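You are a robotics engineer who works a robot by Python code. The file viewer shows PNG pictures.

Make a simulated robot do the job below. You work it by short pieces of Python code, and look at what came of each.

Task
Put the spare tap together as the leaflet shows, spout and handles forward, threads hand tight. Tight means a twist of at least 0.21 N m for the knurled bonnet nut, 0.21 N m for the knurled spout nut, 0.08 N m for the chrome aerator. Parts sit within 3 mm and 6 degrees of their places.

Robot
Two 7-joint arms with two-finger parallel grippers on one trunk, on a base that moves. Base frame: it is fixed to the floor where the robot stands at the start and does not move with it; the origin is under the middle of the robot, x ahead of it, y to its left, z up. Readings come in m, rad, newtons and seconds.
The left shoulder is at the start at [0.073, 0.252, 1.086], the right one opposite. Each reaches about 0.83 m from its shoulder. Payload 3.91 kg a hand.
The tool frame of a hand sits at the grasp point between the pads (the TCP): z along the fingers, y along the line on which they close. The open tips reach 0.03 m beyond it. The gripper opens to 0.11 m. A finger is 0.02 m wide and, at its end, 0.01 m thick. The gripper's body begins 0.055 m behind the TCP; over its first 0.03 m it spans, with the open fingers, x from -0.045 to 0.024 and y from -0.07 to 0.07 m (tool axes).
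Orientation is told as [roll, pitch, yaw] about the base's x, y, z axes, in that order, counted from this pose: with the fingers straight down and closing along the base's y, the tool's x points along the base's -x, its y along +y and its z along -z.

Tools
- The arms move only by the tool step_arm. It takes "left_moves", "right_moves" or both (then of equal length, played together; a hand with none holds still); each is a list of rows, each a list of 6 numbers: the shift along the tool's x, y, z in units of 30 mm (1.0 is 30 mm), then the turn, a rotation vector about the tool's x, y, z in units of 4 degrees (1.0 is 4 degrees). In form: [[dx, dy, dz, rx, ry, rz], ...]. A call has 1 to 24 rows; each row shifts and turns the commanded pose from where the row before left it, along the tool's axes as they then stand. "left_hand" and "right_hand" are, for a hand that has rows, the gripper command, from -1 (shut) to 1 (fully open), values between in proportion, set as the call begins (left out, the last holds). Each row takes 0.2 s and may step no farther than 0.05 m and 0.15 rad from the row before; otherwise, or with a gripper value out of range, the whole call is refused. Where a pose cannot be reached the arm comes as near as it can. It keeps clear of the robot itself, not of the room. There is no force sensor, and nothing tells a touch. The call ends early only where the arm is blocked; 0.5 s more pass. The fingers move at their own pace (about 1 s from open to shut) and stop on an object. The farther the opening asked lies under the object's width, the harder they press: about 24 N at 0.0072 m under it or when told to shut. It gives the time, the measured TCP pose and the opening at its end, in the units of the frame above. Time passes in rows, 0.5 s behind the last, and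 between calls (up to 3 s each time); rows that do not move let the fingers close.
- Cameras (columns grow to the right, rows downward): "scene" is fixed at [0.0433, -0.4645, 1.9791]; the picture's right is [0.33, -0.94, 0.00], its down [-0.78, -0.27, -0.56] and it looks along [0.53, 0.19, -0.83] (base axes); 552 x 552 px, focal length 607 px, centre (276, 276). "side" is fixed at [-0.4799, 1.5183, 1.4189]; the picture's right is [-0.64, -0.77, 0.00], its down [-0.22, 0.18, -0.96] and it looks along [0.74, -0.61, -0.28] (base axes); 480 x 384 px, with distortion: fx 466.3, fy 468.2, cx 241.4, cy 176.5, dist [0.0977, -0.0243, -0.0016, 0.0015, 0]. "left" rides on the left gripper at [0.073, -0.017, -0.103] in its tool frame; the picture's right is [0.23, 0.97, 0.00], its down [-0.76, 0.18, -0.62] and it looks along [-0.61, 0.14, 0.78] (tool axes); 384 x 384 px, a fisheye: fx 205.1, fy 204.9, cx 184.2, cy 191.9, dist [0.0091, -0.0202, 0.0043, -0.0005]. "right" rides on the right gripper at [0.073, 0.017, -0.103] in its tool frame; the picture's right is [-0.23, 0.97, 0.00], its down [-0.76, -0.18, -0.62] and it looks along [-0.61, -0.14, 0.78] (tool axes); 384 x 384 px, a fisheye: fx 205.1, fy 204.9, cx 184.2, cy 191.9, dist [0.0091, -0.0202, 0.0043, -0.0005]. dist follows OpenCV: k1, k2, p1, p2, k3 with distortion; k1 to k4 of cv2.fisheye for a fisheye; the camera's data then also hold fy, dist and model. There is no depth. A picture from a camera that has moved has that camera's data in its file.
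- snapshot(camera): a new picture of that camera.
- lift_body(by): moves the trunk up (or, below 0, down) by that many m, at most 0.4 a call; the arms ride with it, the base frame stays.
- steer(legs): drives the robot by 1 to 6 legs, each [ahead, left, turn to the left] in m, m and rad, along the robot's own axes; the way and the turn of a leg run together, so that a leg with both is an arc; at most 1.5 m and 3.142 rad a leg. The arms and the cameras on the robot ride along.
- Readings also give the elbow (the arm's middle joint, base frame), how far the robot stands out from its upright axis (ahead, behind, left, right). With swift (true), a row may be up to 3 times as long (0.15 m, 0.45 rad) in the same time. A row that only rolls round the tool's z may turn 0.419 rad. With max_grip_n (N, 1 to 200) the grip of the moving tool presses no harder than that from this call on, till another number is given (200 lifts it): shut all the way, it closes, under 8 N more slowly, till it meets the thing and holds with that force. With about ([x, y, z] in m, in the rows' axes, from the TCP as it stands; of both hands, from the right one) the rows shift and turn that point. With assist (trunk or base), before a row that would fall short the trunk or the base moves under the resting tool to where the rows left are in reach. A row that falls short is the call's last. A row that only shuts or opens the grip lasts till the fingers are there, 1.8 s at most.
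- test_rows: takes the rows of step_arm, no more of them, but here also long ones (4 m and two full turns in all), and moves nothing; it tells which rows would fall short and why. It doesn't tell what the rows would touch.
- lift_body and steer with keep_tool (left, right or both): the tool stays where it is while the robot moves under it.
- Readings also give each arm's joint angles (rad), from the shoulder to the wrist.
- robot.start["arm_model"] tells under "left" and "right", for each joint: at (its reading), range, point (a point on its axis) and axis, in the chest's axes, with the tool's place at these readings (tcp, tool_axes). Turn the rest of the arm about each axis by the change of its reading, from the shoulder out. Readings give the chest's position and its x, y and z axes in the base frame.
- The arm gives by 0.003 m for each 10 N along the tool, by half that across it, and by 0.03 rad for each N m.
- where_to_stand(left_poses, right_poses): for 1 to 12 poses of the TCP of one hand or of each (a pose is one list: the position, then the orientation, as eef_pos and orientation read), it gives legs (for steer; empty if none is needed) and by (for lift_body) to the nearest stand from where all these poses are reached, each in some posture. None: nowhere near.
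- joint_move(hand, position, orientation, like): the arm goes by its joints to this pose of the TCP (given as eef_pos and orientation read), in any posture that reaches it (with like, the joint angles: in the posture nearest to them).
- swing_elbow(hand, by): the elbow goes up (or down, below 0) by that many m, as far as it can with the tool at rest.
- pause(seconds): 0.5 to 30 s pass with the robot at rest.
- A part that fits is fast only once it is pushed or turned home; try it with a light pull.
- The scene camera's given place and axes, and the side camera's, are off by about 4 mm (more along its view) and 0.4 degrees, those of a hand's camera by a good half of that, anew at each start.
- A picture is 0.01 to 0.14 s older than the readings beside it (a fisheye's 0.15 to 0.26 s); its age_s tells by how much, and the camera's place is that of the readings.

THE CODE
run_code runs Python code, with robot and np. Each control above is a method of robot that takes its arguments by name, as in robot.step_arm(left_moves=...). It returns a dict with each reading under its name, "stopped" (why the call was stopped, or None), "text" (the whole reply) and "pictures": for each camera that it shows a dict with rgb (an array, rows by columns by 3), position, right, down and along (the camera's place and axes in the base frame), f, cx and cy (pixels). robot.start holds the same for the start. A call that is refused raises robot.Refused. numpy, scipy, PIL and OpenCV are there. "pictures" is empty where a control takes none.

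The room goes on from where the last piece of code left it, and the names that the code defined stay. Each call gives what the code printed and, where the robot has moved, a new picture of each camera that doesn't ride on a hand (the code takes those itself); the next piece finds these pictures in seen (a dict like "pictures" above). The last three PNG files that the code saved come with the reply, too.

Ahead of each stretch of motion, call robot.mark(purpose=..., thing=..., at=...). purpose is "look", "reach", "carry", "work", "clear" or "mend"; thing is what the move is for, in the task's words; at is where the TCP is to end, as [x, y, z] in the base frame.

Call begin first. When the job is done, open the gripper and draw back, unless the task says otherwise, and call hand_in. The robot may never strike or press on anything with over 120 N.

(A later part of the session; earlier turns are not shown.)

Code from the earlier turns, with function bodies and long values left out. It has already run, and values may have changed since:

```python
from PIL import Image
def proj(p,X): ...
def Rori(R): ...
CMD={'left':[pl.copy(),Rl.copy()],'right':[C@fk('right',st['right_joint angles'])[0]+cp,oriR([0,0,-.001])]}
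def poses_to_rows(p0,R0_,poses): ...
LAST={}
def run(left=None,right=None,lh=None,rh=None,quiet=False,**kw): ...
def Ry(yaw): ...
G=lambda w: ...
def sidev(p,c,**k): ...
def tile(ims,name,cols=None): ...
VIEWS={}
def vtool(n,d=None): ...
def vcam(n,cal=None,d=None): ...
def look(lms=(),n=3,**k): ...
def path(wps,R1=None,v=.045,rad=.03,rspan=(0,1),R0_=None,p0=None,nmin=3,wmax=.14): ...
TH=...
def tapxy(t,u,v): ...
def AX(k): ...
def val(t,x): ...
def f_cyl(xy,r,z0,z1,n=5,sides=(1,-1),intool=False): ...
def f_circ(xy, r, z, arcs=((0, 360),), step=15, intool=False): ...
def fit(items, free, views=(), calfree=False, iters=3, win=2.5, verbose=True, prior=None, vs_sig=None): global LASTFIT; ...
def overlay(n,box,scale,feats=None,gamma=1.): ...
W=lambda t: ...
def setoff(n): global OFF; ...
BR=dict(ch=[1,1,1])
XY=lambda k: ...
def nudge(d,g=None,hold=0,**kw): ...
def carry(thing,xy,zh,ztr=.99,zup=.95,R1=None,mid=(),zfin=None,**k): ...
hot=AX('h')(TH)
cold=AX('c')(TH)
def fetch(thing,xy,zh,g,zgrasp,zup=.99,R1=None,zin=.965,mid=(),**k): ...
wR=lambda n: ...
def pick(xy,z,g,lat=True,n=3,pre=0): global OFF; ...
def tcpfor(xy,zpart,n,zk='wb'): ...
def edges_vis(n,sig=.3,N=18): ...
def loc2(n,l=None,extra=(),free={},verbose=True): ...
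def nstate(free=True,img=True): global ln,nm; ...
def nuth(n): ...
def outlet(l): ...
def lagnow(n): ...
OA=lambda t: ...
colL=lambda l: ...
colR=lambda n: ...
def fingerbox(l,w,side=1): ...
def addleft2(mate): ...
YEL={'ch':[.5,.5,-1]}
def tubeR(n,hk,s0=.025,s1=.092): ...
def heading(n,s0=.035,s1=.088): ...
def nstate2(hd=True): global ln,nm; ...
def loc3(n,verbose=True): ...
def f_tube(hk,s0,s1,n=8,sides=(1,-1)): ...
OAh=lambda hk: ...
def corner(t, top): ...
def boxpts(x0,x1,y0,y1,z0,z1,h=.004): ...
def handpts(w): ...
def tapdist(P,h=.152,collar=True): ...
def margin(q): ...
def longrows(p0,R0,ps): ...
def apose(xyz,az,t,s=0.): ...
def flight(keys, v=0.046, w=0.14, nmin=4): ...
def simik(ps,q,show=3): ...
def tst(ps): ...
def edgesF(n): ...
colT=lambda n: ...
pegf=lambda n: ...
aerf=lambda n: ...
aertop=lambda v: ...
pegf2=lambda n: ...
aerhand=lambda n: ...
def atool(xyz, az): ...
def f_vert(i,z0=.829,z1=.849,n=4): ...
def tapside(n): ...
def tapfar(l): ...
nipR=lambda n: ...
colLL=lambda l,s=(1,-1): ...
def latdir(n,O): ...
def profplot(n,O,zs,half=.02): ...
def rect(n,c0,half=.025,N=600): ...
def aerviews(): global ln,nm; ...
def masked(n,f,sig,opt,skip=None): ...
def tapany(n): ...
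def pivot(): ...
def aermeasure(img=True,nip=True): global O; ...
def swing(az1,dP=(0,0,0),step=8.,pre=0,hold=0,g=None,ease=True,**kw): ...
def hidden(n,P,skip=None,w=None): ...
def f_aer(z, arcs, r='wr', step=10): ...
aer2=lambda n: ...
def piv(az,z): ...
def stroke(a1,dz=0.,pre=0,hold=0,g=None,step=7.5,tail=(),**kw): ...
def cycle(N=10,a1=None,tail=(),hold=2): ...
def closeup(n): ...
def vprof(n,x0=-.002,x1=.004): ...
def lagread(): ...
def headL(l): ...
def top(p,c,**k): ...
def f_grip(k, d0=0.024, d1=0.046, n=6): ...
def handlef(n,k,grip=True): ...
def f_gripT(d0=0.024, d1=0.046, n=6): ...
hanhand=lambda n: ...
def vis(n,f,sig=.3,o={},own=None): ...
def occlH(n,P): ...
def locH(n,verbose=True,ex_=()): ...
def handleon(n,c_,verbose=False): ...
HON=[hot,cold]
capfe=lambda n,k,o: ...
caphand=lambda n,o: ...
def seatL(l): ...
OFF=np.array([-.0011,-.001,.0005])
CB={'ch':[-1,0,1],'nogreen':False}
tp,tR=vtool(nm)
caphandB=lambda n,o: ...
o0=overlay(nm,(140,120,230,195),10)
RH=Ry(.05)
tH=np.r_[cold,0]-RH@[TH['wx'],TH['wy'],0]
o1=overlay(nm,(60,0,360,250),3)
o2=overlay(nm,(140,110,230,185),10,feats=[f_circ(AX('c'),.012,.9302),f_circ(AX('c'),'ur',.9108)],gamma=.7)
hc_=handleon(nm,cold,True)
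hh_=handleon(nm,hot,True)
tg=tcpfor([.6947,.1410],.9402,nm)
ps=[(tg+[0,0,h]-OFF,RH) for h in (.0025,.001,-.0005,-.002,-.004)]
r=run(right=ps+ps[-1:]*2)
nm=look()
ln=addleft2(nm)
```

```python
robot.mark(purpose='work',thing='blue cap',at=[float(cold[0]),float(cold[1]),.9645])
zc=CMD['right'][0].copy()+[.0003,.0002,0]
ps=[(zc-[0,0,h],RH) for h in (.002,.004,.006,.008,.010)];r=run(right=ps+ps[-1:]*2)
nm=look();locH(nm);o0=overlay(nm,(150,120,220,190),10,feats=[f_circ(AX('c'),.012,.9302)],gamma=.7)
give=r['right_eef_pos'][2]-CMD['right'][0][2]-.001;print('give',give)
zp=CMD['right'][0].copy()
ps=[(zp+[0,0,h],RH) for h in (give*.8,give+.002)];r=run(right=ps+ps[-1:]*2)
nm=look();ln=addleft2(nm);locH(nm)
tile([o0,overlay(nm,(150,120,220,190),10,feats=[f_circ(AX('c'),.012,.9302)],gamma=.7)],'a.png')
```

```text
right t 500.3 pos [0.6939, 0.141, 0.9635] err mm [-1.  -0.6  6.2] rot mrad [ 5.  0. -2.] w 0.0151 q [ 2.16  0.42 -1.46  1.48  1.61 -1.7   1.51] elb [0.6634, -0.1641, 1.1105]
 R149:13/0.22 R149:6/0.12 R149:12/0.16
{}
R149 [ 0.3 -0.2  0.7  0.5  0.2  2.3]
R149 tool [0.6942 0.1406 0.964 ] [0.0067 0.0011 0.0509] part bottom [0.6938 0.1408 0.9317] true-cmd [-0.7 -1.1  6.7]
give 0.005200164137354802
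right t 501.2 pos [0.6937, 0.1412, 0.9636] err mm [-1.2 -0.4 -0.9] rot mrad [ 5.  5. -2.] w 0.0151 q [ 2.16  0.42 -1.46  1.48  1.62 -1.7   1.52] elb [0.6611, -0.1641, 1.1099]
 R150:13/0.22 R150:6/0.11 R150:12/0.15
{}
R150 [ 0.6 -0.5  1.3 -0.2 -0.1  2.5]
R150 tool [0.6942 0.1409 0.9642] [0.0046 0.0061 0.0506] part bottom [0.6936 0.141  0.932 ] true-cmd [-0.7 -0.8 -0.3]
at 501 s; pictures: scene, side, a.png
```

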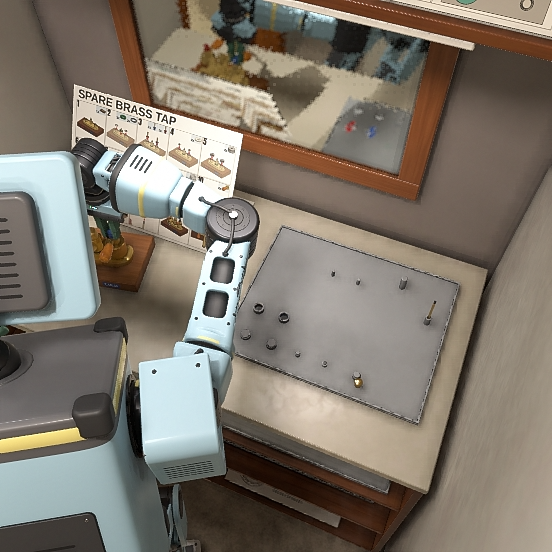

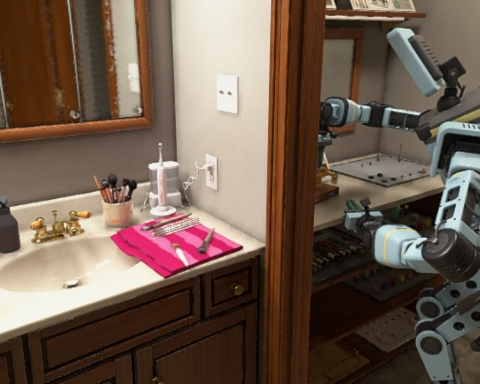

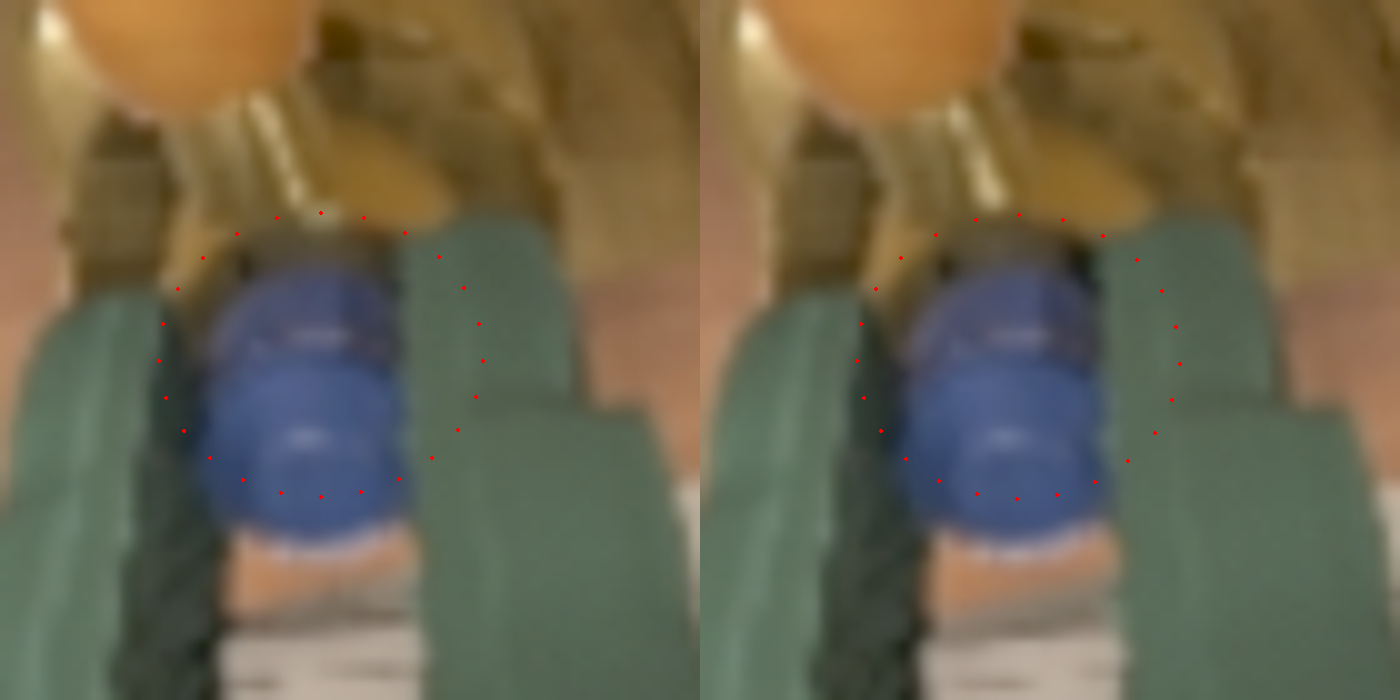

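```python
gxy=tapxy(TH,.024,0.);print(gxy)
for n in VIEWS:
    if n[0]=='R' and n[1:].isdigit() and int(n[1:])<80:
        c_=vcam(n);d=np.linalg.norm(c_['position']-np.r_[gxy,.89])
        if d<.25: print(n,np.round(c_['position'],3),round(d,3),np.round(proj(c_,np.r_[gxy,.89][None])[0],0),end=' | ')
ims=[sidev(vcam(n),[.7686,-.5567,.875],half=.055,N=660,grid=.01,gamma=.7) for n in ['R76','R77','s122']]
tile(ims,'a.png')
ims=[sidev(vcam(n),[.580,-.454,.84],half=.02,N=400,gamma=.7) for n in ['R81','R82','R101','R102','R144']]
tile(ims,'b.png')
```

```text
[0.7109 0.1953]
R7 [0.616 0.199 1.084] 0.216 [187. 148.] | R8 [0.615 0.199 1.051] 0.188 [187. 165.] | R9 [0.616 0.198 1.04 ] 0.177 [188. 171.] | R10 [0.616 0.199 1.001] 0.146 [189. 199.] | R13 [0.608 0.25  1.038] 0.189 [133. 183.] | R14 [0.608 0.249 1.023] 0.177 [130. 193.] | R17 [0.622 0.148 1.034] 0.176 [248. 164.] | R18 [0.623 0.147 1.023] 0.166 [251. 170.] | R22 [0.607 0.25  1.063] 0.209 [138. 169.] | R23 [0.608 0.25  1.048] 0.196 [135. 177.] | R24 [0.607 0.249 1.031] 0.183 [131. 188.] | R25 [0.607 0.249 1.033] 0.184 [132. 187.] | R28 [0.623 0.149 1.059] 0.196 [240. 150.] | R29 [0.623 0.148 1.048] 0.187 [244. 155.] | R30 [0.622 0.148 1.03 ] 0.172 [249. 166.] | R33 [0.607 0.249 1.077] 0.221 [141. 163.] | R34 [0.605 0.249 1.072] 0.218 [140. 167.] | R35 [0.604 0.249 1.065] 0.211 [139. 171.] | R36 [0.604 0.249 1.03 ] 0.184 [133. 192.] | R40 [0.621 0.149 1.073] 0.209 [238. 146.] | R41 [0.62  0.148 1.073] 0.21 [239. 146.] | R42 [0.619 0.148 1.064] 0.203 [241. 152.] | R43 [0.62  0.148 1.03 ] 0.174 [250. 169.] | R46 [0.75  0.226 1.064] 0.181 [230.  92.] | R47 [0.749 0.225 1.055] 0.172 [231.  94.] | R48 [0.724 0.299 1.027] 0.172 [246. 176.] | R49 [0.608 0.25  1.026] 0.178 [130. 192.] | R50 [0.683 0.313 1.024] 0.181 [219. 202.]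 | R51 [0.684 0.313 1.022] 0.179 [220. 202.] | R52 [0.684 0.313 1.021] 0.178 [220. 204.] | R53 [0.609 0.246 1.02 ] 0.173 [127. 192.] | R54 [0.608 0.247 1.02 ] 0.174 [128. 194.] | R57 [0.764 0.124 1.064] 0.195 [120. 133.] | R58 [0.765 0.124 1.055] 0.188 [118. 137.] | R59 [0.734 0.201 1.027] 0.139 [158.  82.] | R60 [0.695 0.214 1.025] 0.137 [209.  83.] | R61 [0.695 0.212 1.021] 0.133 [210.  83.] | R62 [0.694 0.211 1.021] 0.133 [210.  81.] | R63 [0.694 0.213 1.021] 0.133 [209.  83.] | R64 [0.643 0.181 1.022] 0.149 [108. 126.] | R65 [0.609 0.246 1.021] 0.174 [126. 191.] | R68 [0.608 0.248 1.062] 0.208 [138. 169.] | R69 [0.607 0.249 1.047] 0.196 [135. 178.] | R70 [0.607 0.249 1.021] 0.176 [129. 195.] | R73 [0.607 0.145 1.048] 0.196 [240. 139.] | R74 [0.606 0.146 1.031] 0.183 [244. 151.] | R75 [0.606 0.145 1.005] 0.164 [253. 170.] | R78 [0.614 0.2   1.077] 0.21 [187. 152.] | R79 [0.614 0.199 1.058] 0.194 [189. 162.] |
at 501 s; pictures: a.png, b.png
```

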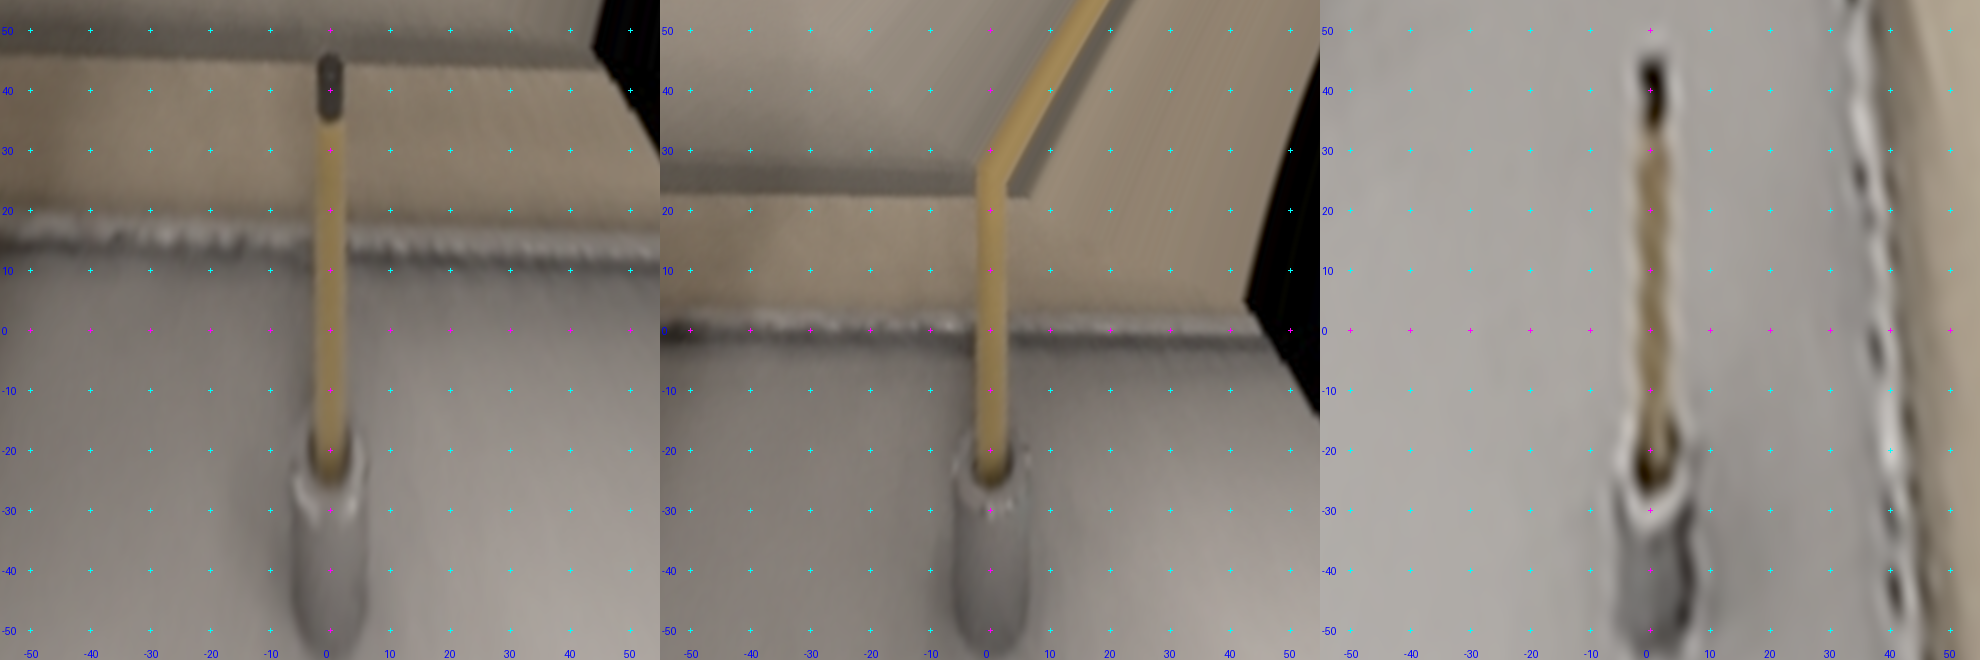

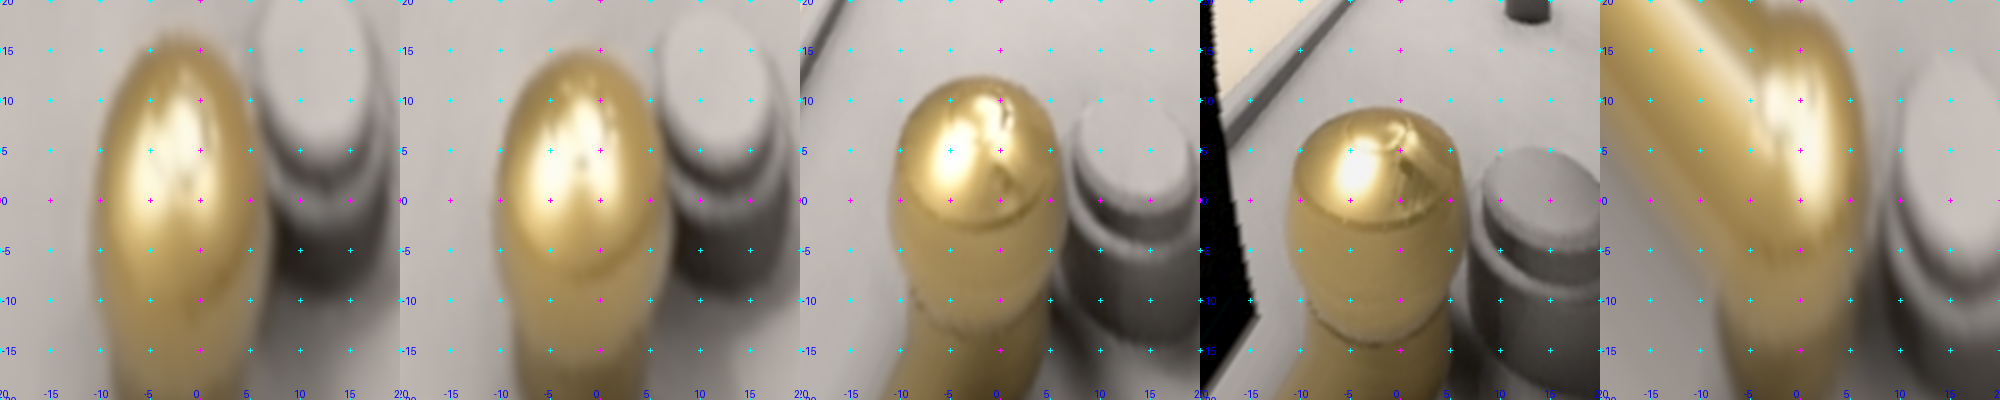

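```python
vs=['R46','R57','R59','R60','R48','R50','R22','R64']
ims=[top(vcam(n),[*gxy,.893],half=.015,N=400) for n in vs]
tile(ims,'a.png',4)
ims=[sidev(vcam(n),[*gxy,.885],half=.025,N=400) for n in ['R46','R48','R50','R22','R13','R17','R94','R88']]
tile(ims,'b.png',4)
```

```text
at 501 s; pictures: a.png, b.png
```

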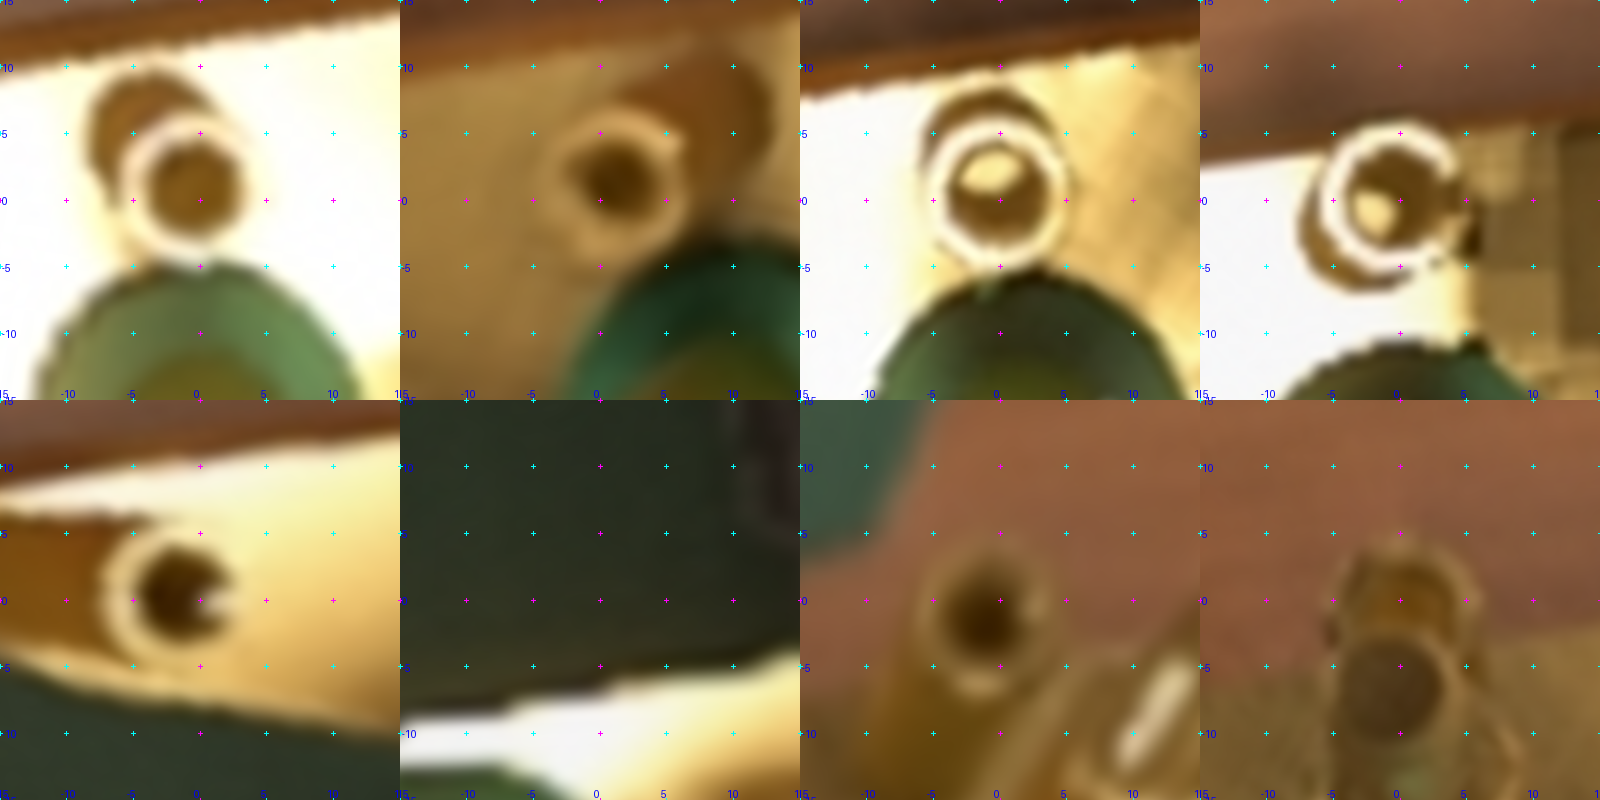

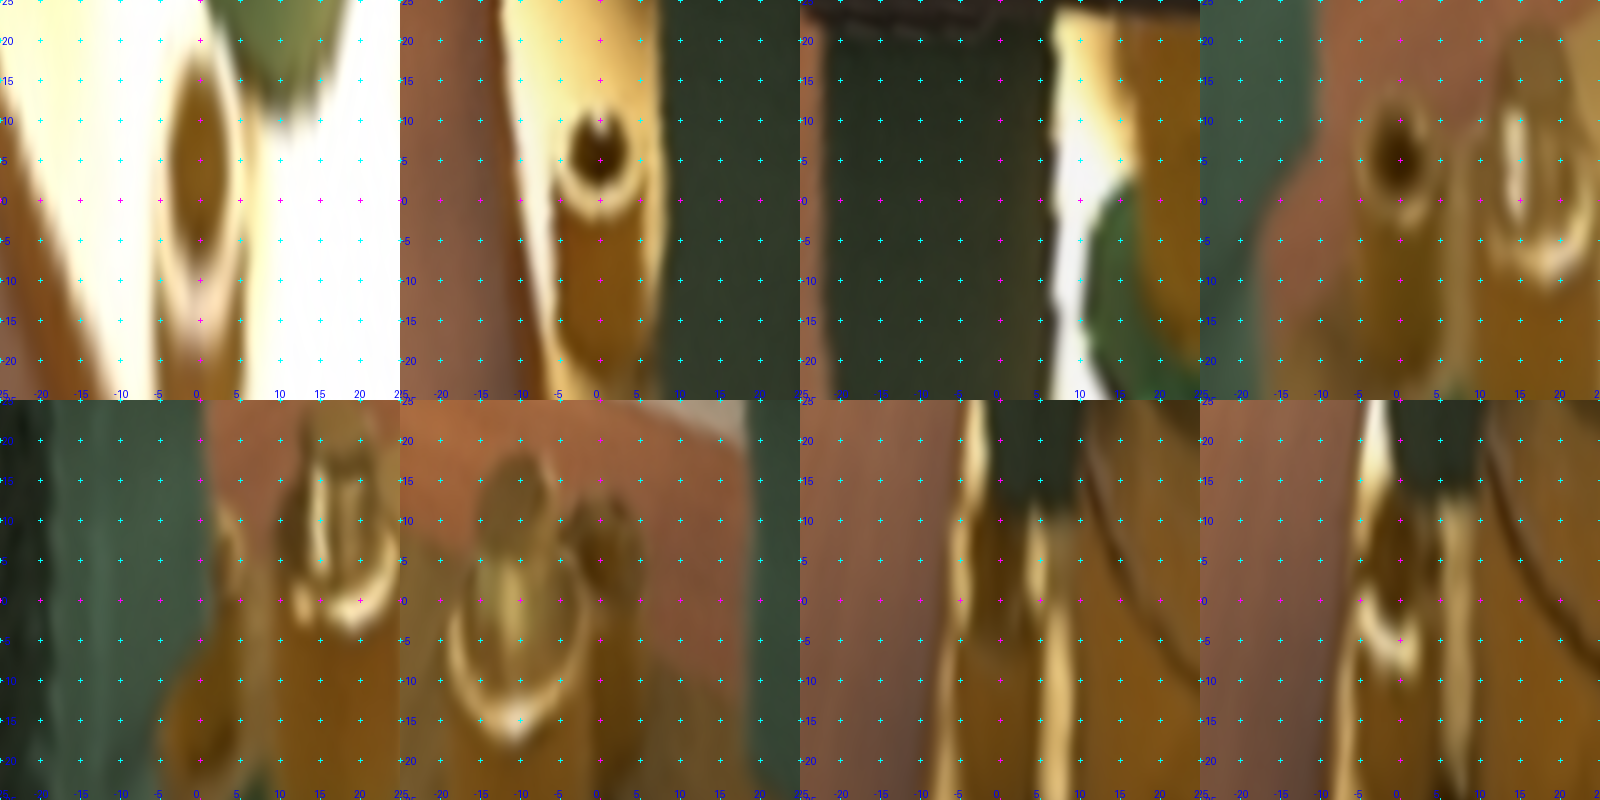

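```python
TH.update(gu=.024,gv=0.,gz=.8905,gi=.0037,gr=.0056)
HONsv=HON;HON=[]
vs=['R46','R47','R57','R58','R59','R60','R48']
its=[]
for n in vs:
    VIEWS[n]['w']=.04;VIEWS[n]['loose']=[.001]*3+[.001,.001,.004]
    its+=edges_vis(n)+[(n,f_circ(AX('g'),'gi','gz',step=30),.3,BR)]
for w in (3,2): fit(its,dict(gu=.002,gv=.002,gz=.003,gi=.001),vs,win=w,verbose=w<3)
HON=HONsv
gxy=tapxy(TH,TH['gu'],TH['gv']);print(gxy)
tile([top(vcam(n),[*gxy,TH['gz']],half=.012,N=400,circles=[([*gxy,TH['gz']],TH['gi'])]) for n in vs+['R22']],'a.png',4)
TH.update(Qx=.7686,Qy=-.5567,qr2=.0025)
its=[(n,f_cyl(XY('Q'),'qr2',.86,.895,n=8),.3,YEL) for n in ('R76','R77')]
for w in (3,2): fit(its,dict(Qx=.002,Qy=.002,qr2=.001),[],win=w,verbose=w<3)
for n in ['R64','R71','R72','R101','R102','R81','R82','R144','R136','R132']:
    c_=vcam(n);print(n,np.round(c_['position'],3),np.round(proj(c_,np.array([[.7686,-.5567,.85],[.7686,-.5567,.917]])),0).tolist())
```

```text
R46:5/0.27 R46:11/0.08 R46:18/0.13 R46:12/0.05 R46:12/0.18 R47:7/0.43 R47:10/0.09 R47:18/0.10 R47:11/0.13 R47:12/0.14 R57:2/0.74 R57:8/0.09 R57:18/0.07 R57:18/0.14 R57:11/0.21 R58:3/0.27 R58:8/0.09 R58:18/0.08 R58:18/0.12 R58:11/0.45 R59:7/0.21 R59:3/0.07 R59:13/0.09 R59:6/0.11 R59:12/0.12 R60:8/0.13 R60:0/0.00 R60:15/0.08 R60:12/0.23 R48:5/0.14 R48:18/0.09 R48:17/0.10 R48:12/0.19
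{'gu': '24.3±0.1', 'gv': '-0.1±0.1', 'gz': '891.3±0.2', 'gi': '3.8±0.0'}
R46 [-0.1  0.1  1.  -0.2 -0.1  1.4]
R47 [-0.8  0.   0.9 -0.1  0.5  2.2]
R57 [-0.3 -1.2  0.6  0.3 -0.1  3.5]
R58 [-0.3 -0.8  0.5 -0.  -0.3  2.9]
R59 [-0.3 -0.9  0.6  0.   0.4  3.9]
R60 [-0.2 -0.5  1.   0.1  0.2 11.8]
R48 [-0.3 -0.6  0.3 -0.2  0.4  2. ]
[0.7111 0.1953]
 R76:16/0.16 R77:16/0.13
{'Qx': '768.5±0.1', 'Qy': '-553.7±1.9', 'qr2': '2.1±0.1'}
R64 [0.643 0.181 1.022] [[-31.0, -75.0], [-45.0, -72.0]]
R71 [ 0.783 -0.529  1.   ] [[128.0, 27.0], [94.0, 33.0]]
R72 [ 0.778 -0.531  0.962] [[120.0, 35.0], [54.0, 61.0]]
R101 [ 0.583 -0.513  0.903] [[-57.0, 174.0], [-53.0, 263.0]]
R102 [ 0.588 -0.5    0.879] [[-72.0, 204.0], [-59.0, 297.0]]
R81 [ 0.564 -0.536  0.99 ] [[206.0, 253.0], [210.0, 306.0]]
R82 [ 0.564 -0.534  0.961] [[207.0, 274.0], [211.0, 332.0]]
R144 [ 0.606 -0.537  0.992] [[209.0, 229.0], [215.0, 288.0]]
R136 [ 0.699 -0.414  0.991] [[51.0, 178.0], [15.0, 229.0]]
R132 [ 0.749 -0.369  0.994] [[15.0, 160.0], [-25.0, 203.0]]
at 501 s; pictures: a.png
```

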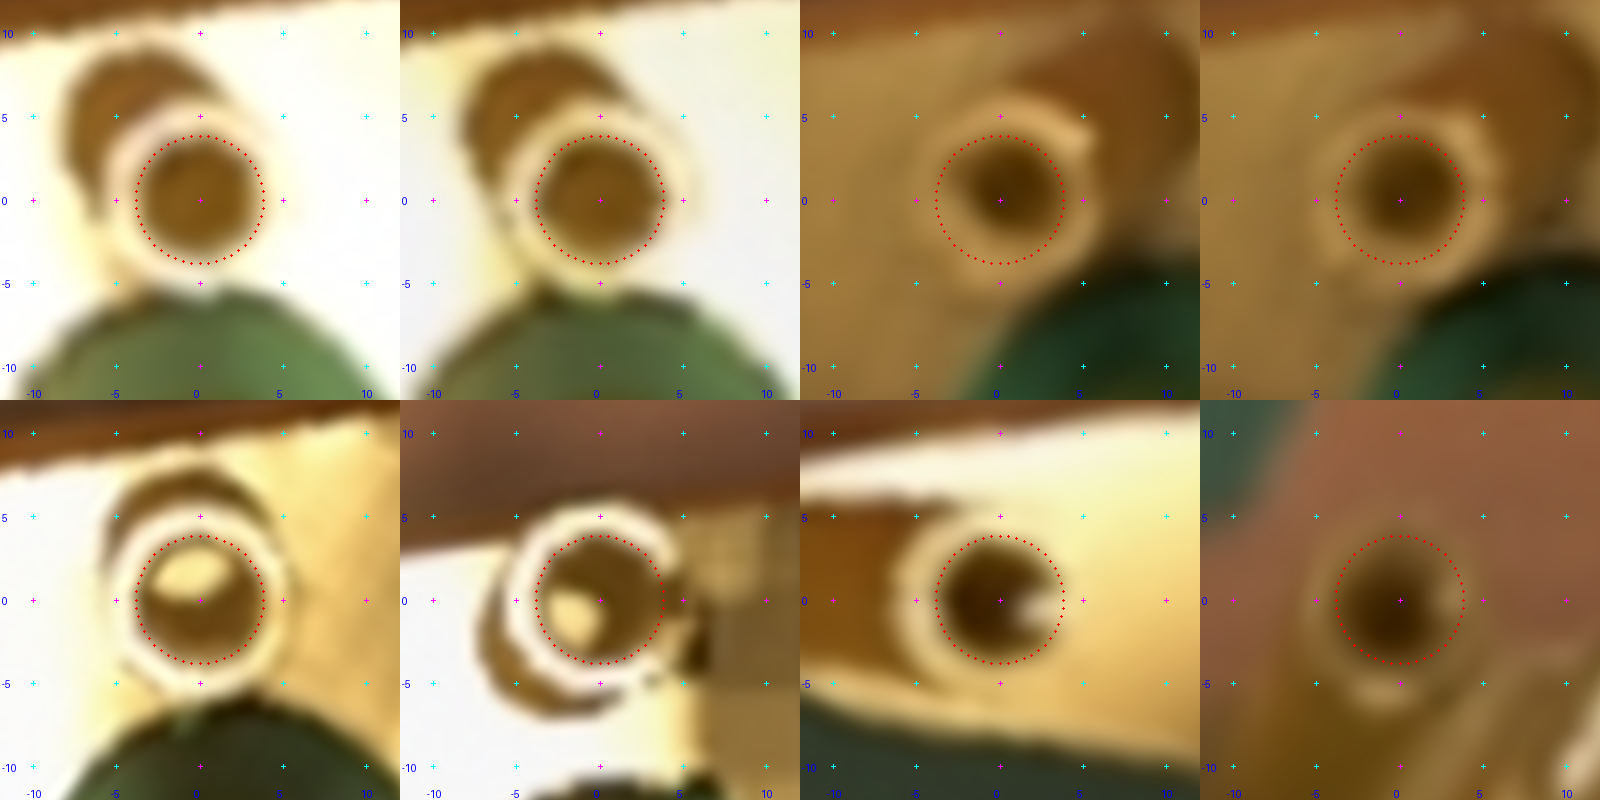

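```python
OFF=np.array([-.0005,-.0008,.0005]);OFFM=np.array([-.0005,-.0012,.0006])
TH.update(Qx=.7686,Qy=-.5562,qr2=.0023);YR=-1.42
r=fetch('lift rod',[TH['Qx'],TH['Qy']],.96,G(.026),.9285,zup=1.01,R1=Ry(YR),zin=1.005,mid=[[.735,-.2,1.01]],hold=3,rspan=(.12,.88))
nm=look();ln=addleft2(nm)
TH.update(qh=.0062,qz2=.8525,qt=.9185)
tile([overlay(nm,(110,70,260,220),6,feats=[f_cyl(XY('Q'),'qr2',.856,.9185,n=8),f_circ(XY('Q'),'qh','qz2',step=30)]),Image.fromarray(VIEWS[ln]['p']['rgb']).crop((115,50,205,140)).resize((900,900),Image.LANCZOS)],'a.png')
```

```text
right t 508.9 pos [0.7665, -0.5555, 0.9611] err mm [-2.6 -0.5  1.7] rot mrad [-4.  0.  1.] w 0.0262 q [ 2.09  1.75 -1.33  1.26  1.5  -1.78  1.42] elb [0.4688, -0.5252, 1.0899]
right t 509.3 pos [0.7665, -0.5558, 0.961] err mm [-2.6 -0.8  1.6] rot mrad [-4. -2.  1.] w 0.0262 q [ 2.08  1.75 -1.34  1.26  1.51 -1.76  1.42] elb [0.4674, -0.5267, 1.0934]
at 509 s; pictures: scene, side, a.png
```

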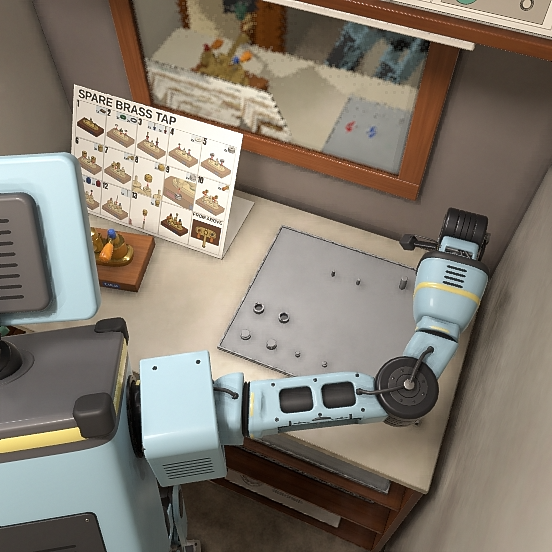

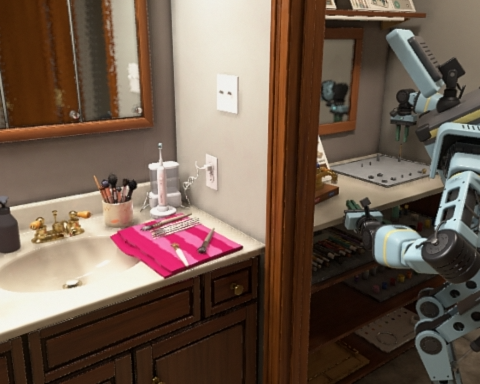

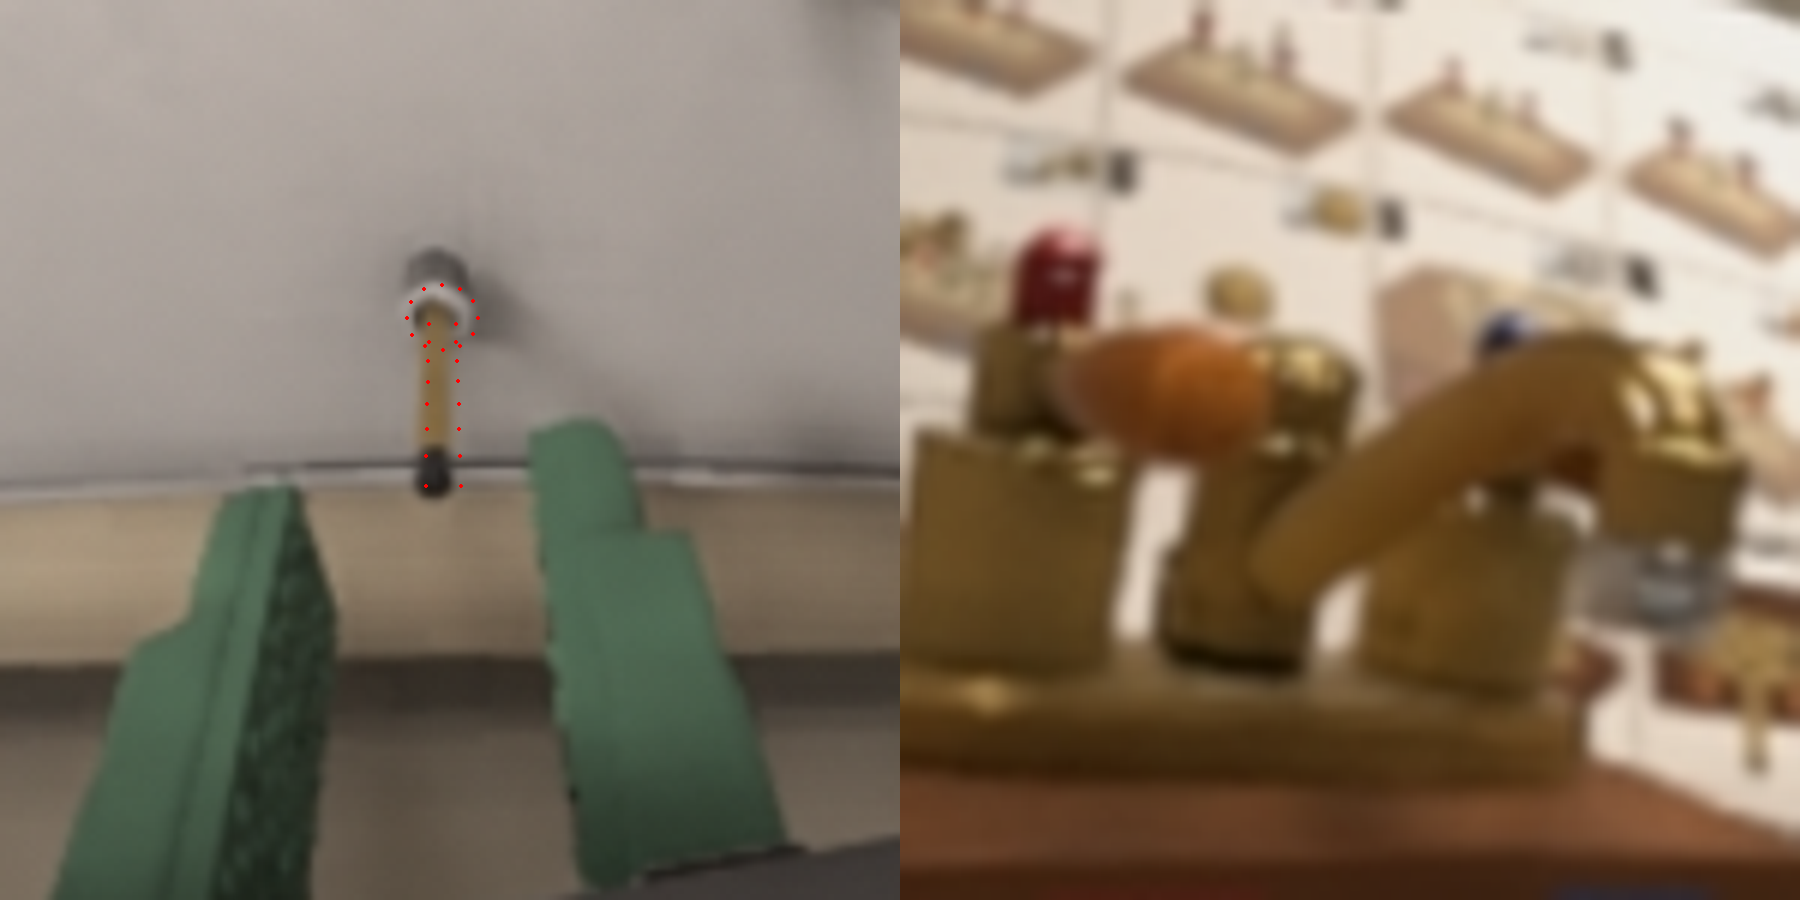

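```python
rodfe=lambda n,z1=.905:[(n,f_cyl(XY('Q'),'qr2',.862,z1,n=8),.3,YEL),(n,f_circ(XY('Q'),'qh',.8277,[(-75,75)]),.3,BR),(n,f_circ(XY('Q'),'qr2','qt',[(120,240)],step=30),.3,BR)]
for w in (3,2): fit(rodfe(nm),dict(Qx=.002,Qy=.002,qr2=.0005,qt=.002),[],win=w,verbose=w<3)
o0=overlay(nm,(140,90,230,180),9);nQ=nm
r=pick([TH['Qx'],TH['Qy']],TH['qt']+.010,G(.014),n=3)
nm=look()
for w in (3,2): fit(rodfe(nm,.885),dict(Qx=.002,Qy=.002,qt=.002),[],win=w,verbose=w<3)
tp,tR=vtool(nm);print(tp,Rori(tR),'rod top in tool',tR.T@(np.r_[TH['Qx'],TH['Qy'],TH['qt']]-tp),'foot',tR.T@(np.r_[TH['Qx'],TH['Qy'],.8275]-tp))
tile([o0,overlay(nm,(140,100,230,190),9)],'a.png')
```

```text
R151:16/0.06 R151:11/0.09 R151:5/0.05
{'Qx': '767.3±0.1', 'Qy': '-556.6±0.2', 'qr2': '2.2±0.1', 'qt': '916.9±0.4'}
right t 510.5 pos [0.7681, -0.5561, 0.9284] err mm [-1.5 -0.   2.2] rot mrad [-4. -2.  1.] w 0.0138 q [ 2.04  1.76 -1.42  1.27  1.56 -1.65  1.42] elb [0.4649, -0.5266, 1.0933]
 R152:16/0.10 R152:11/0.10 R152:5/0.17
{'Qx': '767.9±0.1', 'Qy': '-557.3±0.1', 'qt': '917.3±0.3'}
[ 0.7688 -0.5565  0.927 ] [-0.     -0.0027 -1.4187] rod top in tool [-0.0006 -0.001   0.0098] foot [-0.0004 -0.001   0.0995]
at 511 s; pictures: scene, side, a.png
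```

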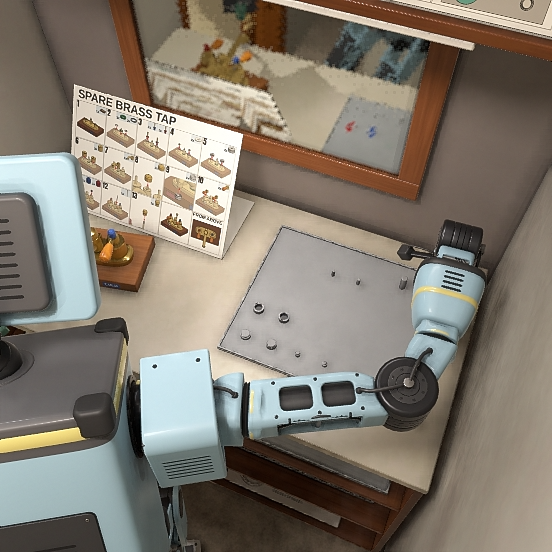

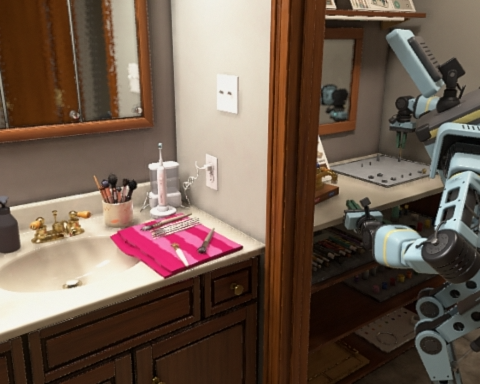

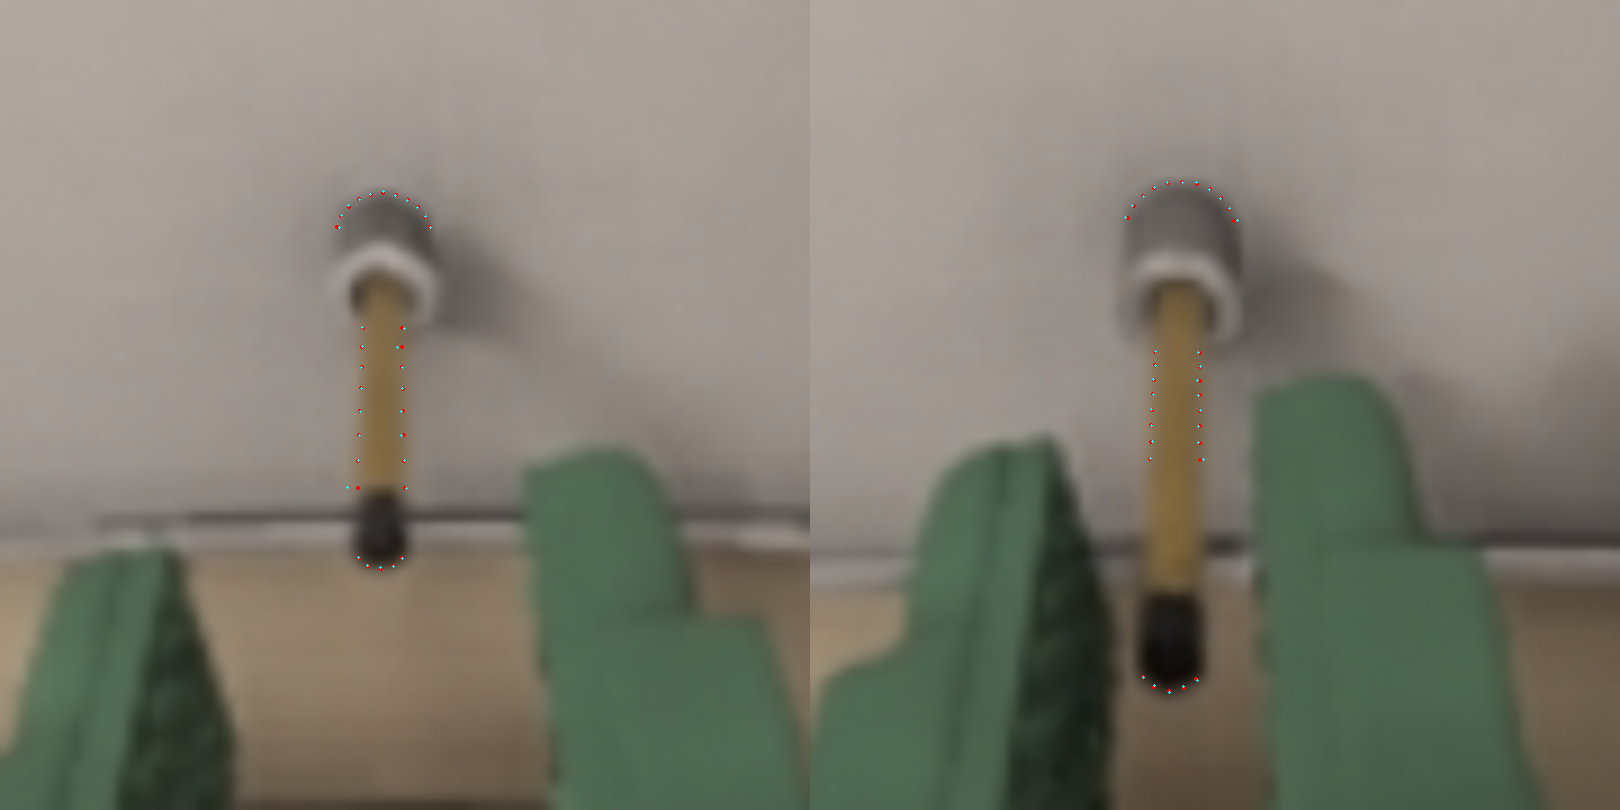

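```python
r=nudge([-.0009,-.0001,0],g=-1,hold=3,max_grip_n=20)
nm=look();nGQ=nm
TH.update(wx=-.0005,wy=0.,wt=.0098,wb=.0995,wtx=0.,wty=0.,wr=.0022)
def f_rod(z0,z1,n=8):
    # rod in the hand: axis through (wx,wy) at tool z .02 with slopes wtx,wty
    def f(t,cam,tool):
        o=tool[1].T@(cam-tool[0]);zs=np.linspace(z0,z1,n);C=np.c_[t['wx']+t['wtx']*(zs-.02),t['wy']+t['wty']*(zs-.02),zs];d=o[:2]-C[:,:2];d/=np.linalg.norm(d,axis=1)[:,None];nn=np.c_[-d[:,1],d[:,0],0*zs]
        Pn=np.vstack([C+s*t['wr']*nn for s in (1,-1)]);u=np.array([t['wtx'],t['wty'],1.]);return Pn@tool[1].T+tool[0],np.tile(tool[1]@u,(2*n,1))
    return f
RW=lambda z:(lambda t:np.array([t['wx']+t['wtx']*(val(t,z)-.02),t['wy']+t['wty']*(val(t,z)-.02)]))
for w in (3,2): fit([(nm,f_rod(.052,.068,6),.3,YEL)],dict(wy=.0003,wty=.02),[],win=w,verbose=w<3)
overlay(nm,(140,100,230,190),9).save('a.png')
```

```text
right t 511.9 pos [0.7676, -0.5563, 0.9285] err mm [-1.1 -0.1  2.3] rot mrad [-4. -2.  1.] w 0.0042 q [ 2.04  1.77 -1.42  1.27  1.56 -1.65  1.42] elb [0.4619, -0.5266, 1.0931]
 R153:11/0.09
{'wy': '-0.1±0.3', 'wty': '-4.0±6.6'}
at 512 s; pictures: scene, side, a.png
```

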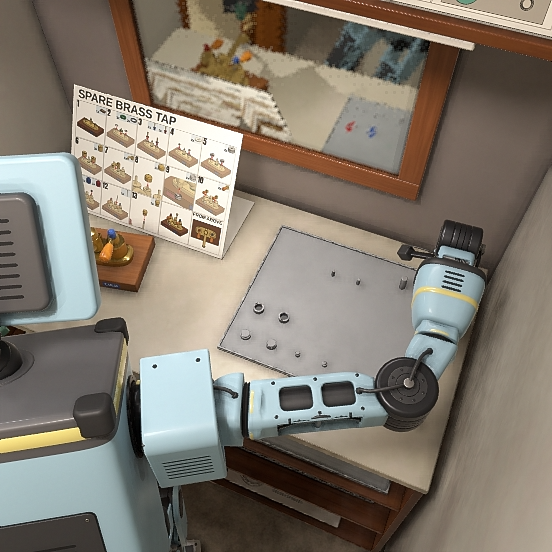

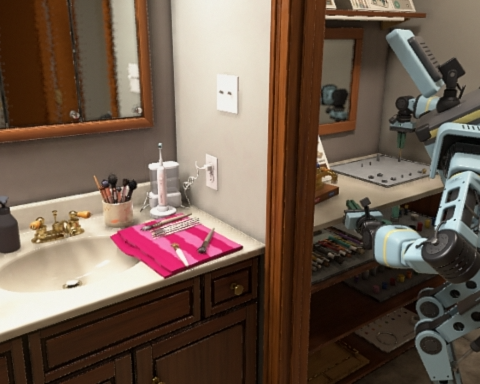

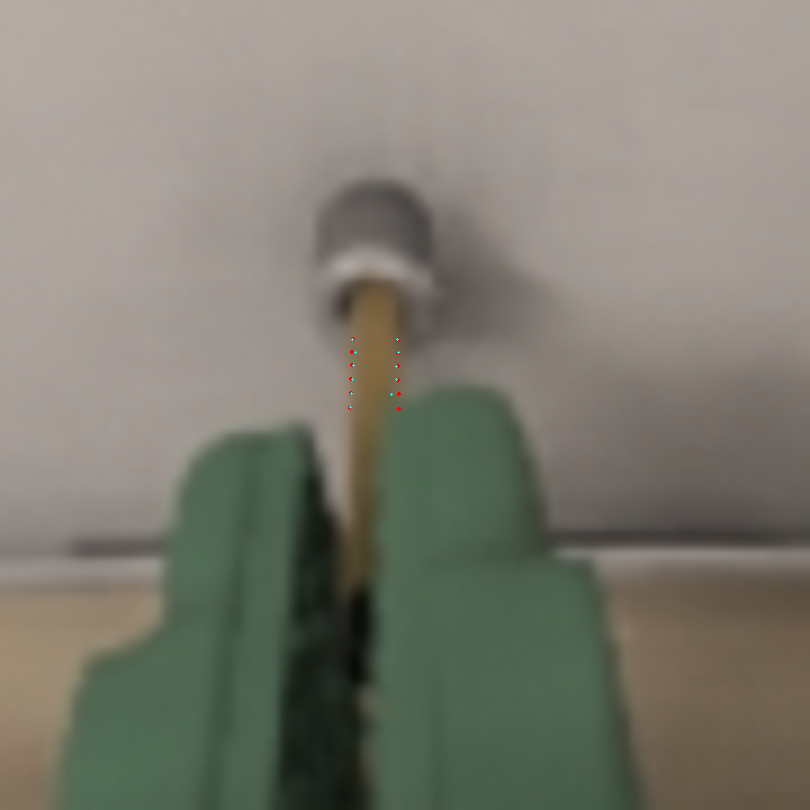

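```python
RH=Ry(YR);OFFT=np.array([-.0005,-.0008,.0008])
tH=np.r_[gxy,0]-RH@[TH['wx'],TH['wy'],0]
r=carry('lift rod',tH[:2],1.043,ztr=1.068,zup=1.02,R1=RH,mid=[[.745,-.2,1.068]],zfin=.971,hold=3)
nm=look();ln=addleft2(nm);locH(nm);seatL(ln)
o1=overlay(nm,(60,30,300,230),4)
tile([o1,sidev(vcam(ln),[*gxy,.97],half=.05,N=800,grid=.01,gamma=.8)],'a.png')
```

```text
right hand would fall short: row 18, 19, 20, 21 (row 18: joint 2 at its end (1 is at the shoulder); short by 0.028 m and 0.0 rad; another posture of the arm reaches the last pose; with assist the robot looks for a place from which the rows are in reach)
Traceback (most recent call last):
  File "code227", line 3, in <module>
    r=carry('lift rod',tH[:2],1.043,ztr=1.068,zup=1.02,R1=RH,mid=[[.745,-.2,1.068]],zfin=.971,hold=3)
  File "code38", line 9, in carry
    return leave([[c[0],c[1],zup],*mid,[xy[0],xy[1],ztr],[xy[0],xy[1],zh]],None,R1=R1,wait=0,offend=OFFT,rad=.04,**k)
  File "code34", line 11, in leave
    if 'every row is in reach' not in t: print(t);raise Exception('reach')
                                                  ^^^^^^^^^^^^^^^^^^^^^^^^
Exception: reach
at 512 s; pictures: scene, side
```

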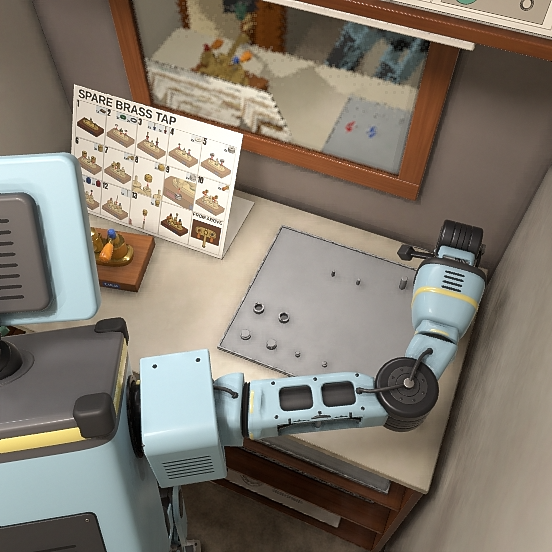

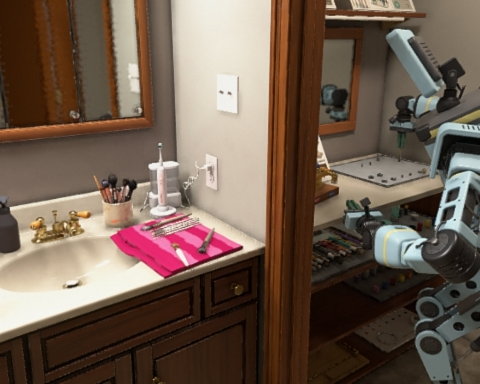

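```python
print(robot.start['arm_model']['right'] if False else [j['range'] for j in robot.start['arm_model']['right']['joints']] if 'joints' in robot.start['arm_model']['right'] else robot.start['arm_model']['right'].keys())
c=CMD['right'][0]+OFF
for zt,zh in ((1.05,1.043),(1.043,1.043),(1.03,1.03),(1.015,1.0)):
    ps=path([[c[0],c[1],1.0],[.76,-.2,zt],[.75,.15,zt],[tH[0],tH[1],zh]],RH,rad=.04)
    print(zt,zh,len(ps),robot.test_rows(right_moves=poses_to_rows(*CMD['right'],ps[:24]))['text'])
```

```text
dict_keys(['at', 'range', 'point', 'axis', 'slides', 'tcp', 'tool_axes'])
1.05 1.043 21 every row is in reach
1.043 1.043 21 every row is in reach
1.03 1.03 21 every row is in reach
1.015 1.0 21 every row is in reach
at 512 s; pictures: scene, side
```

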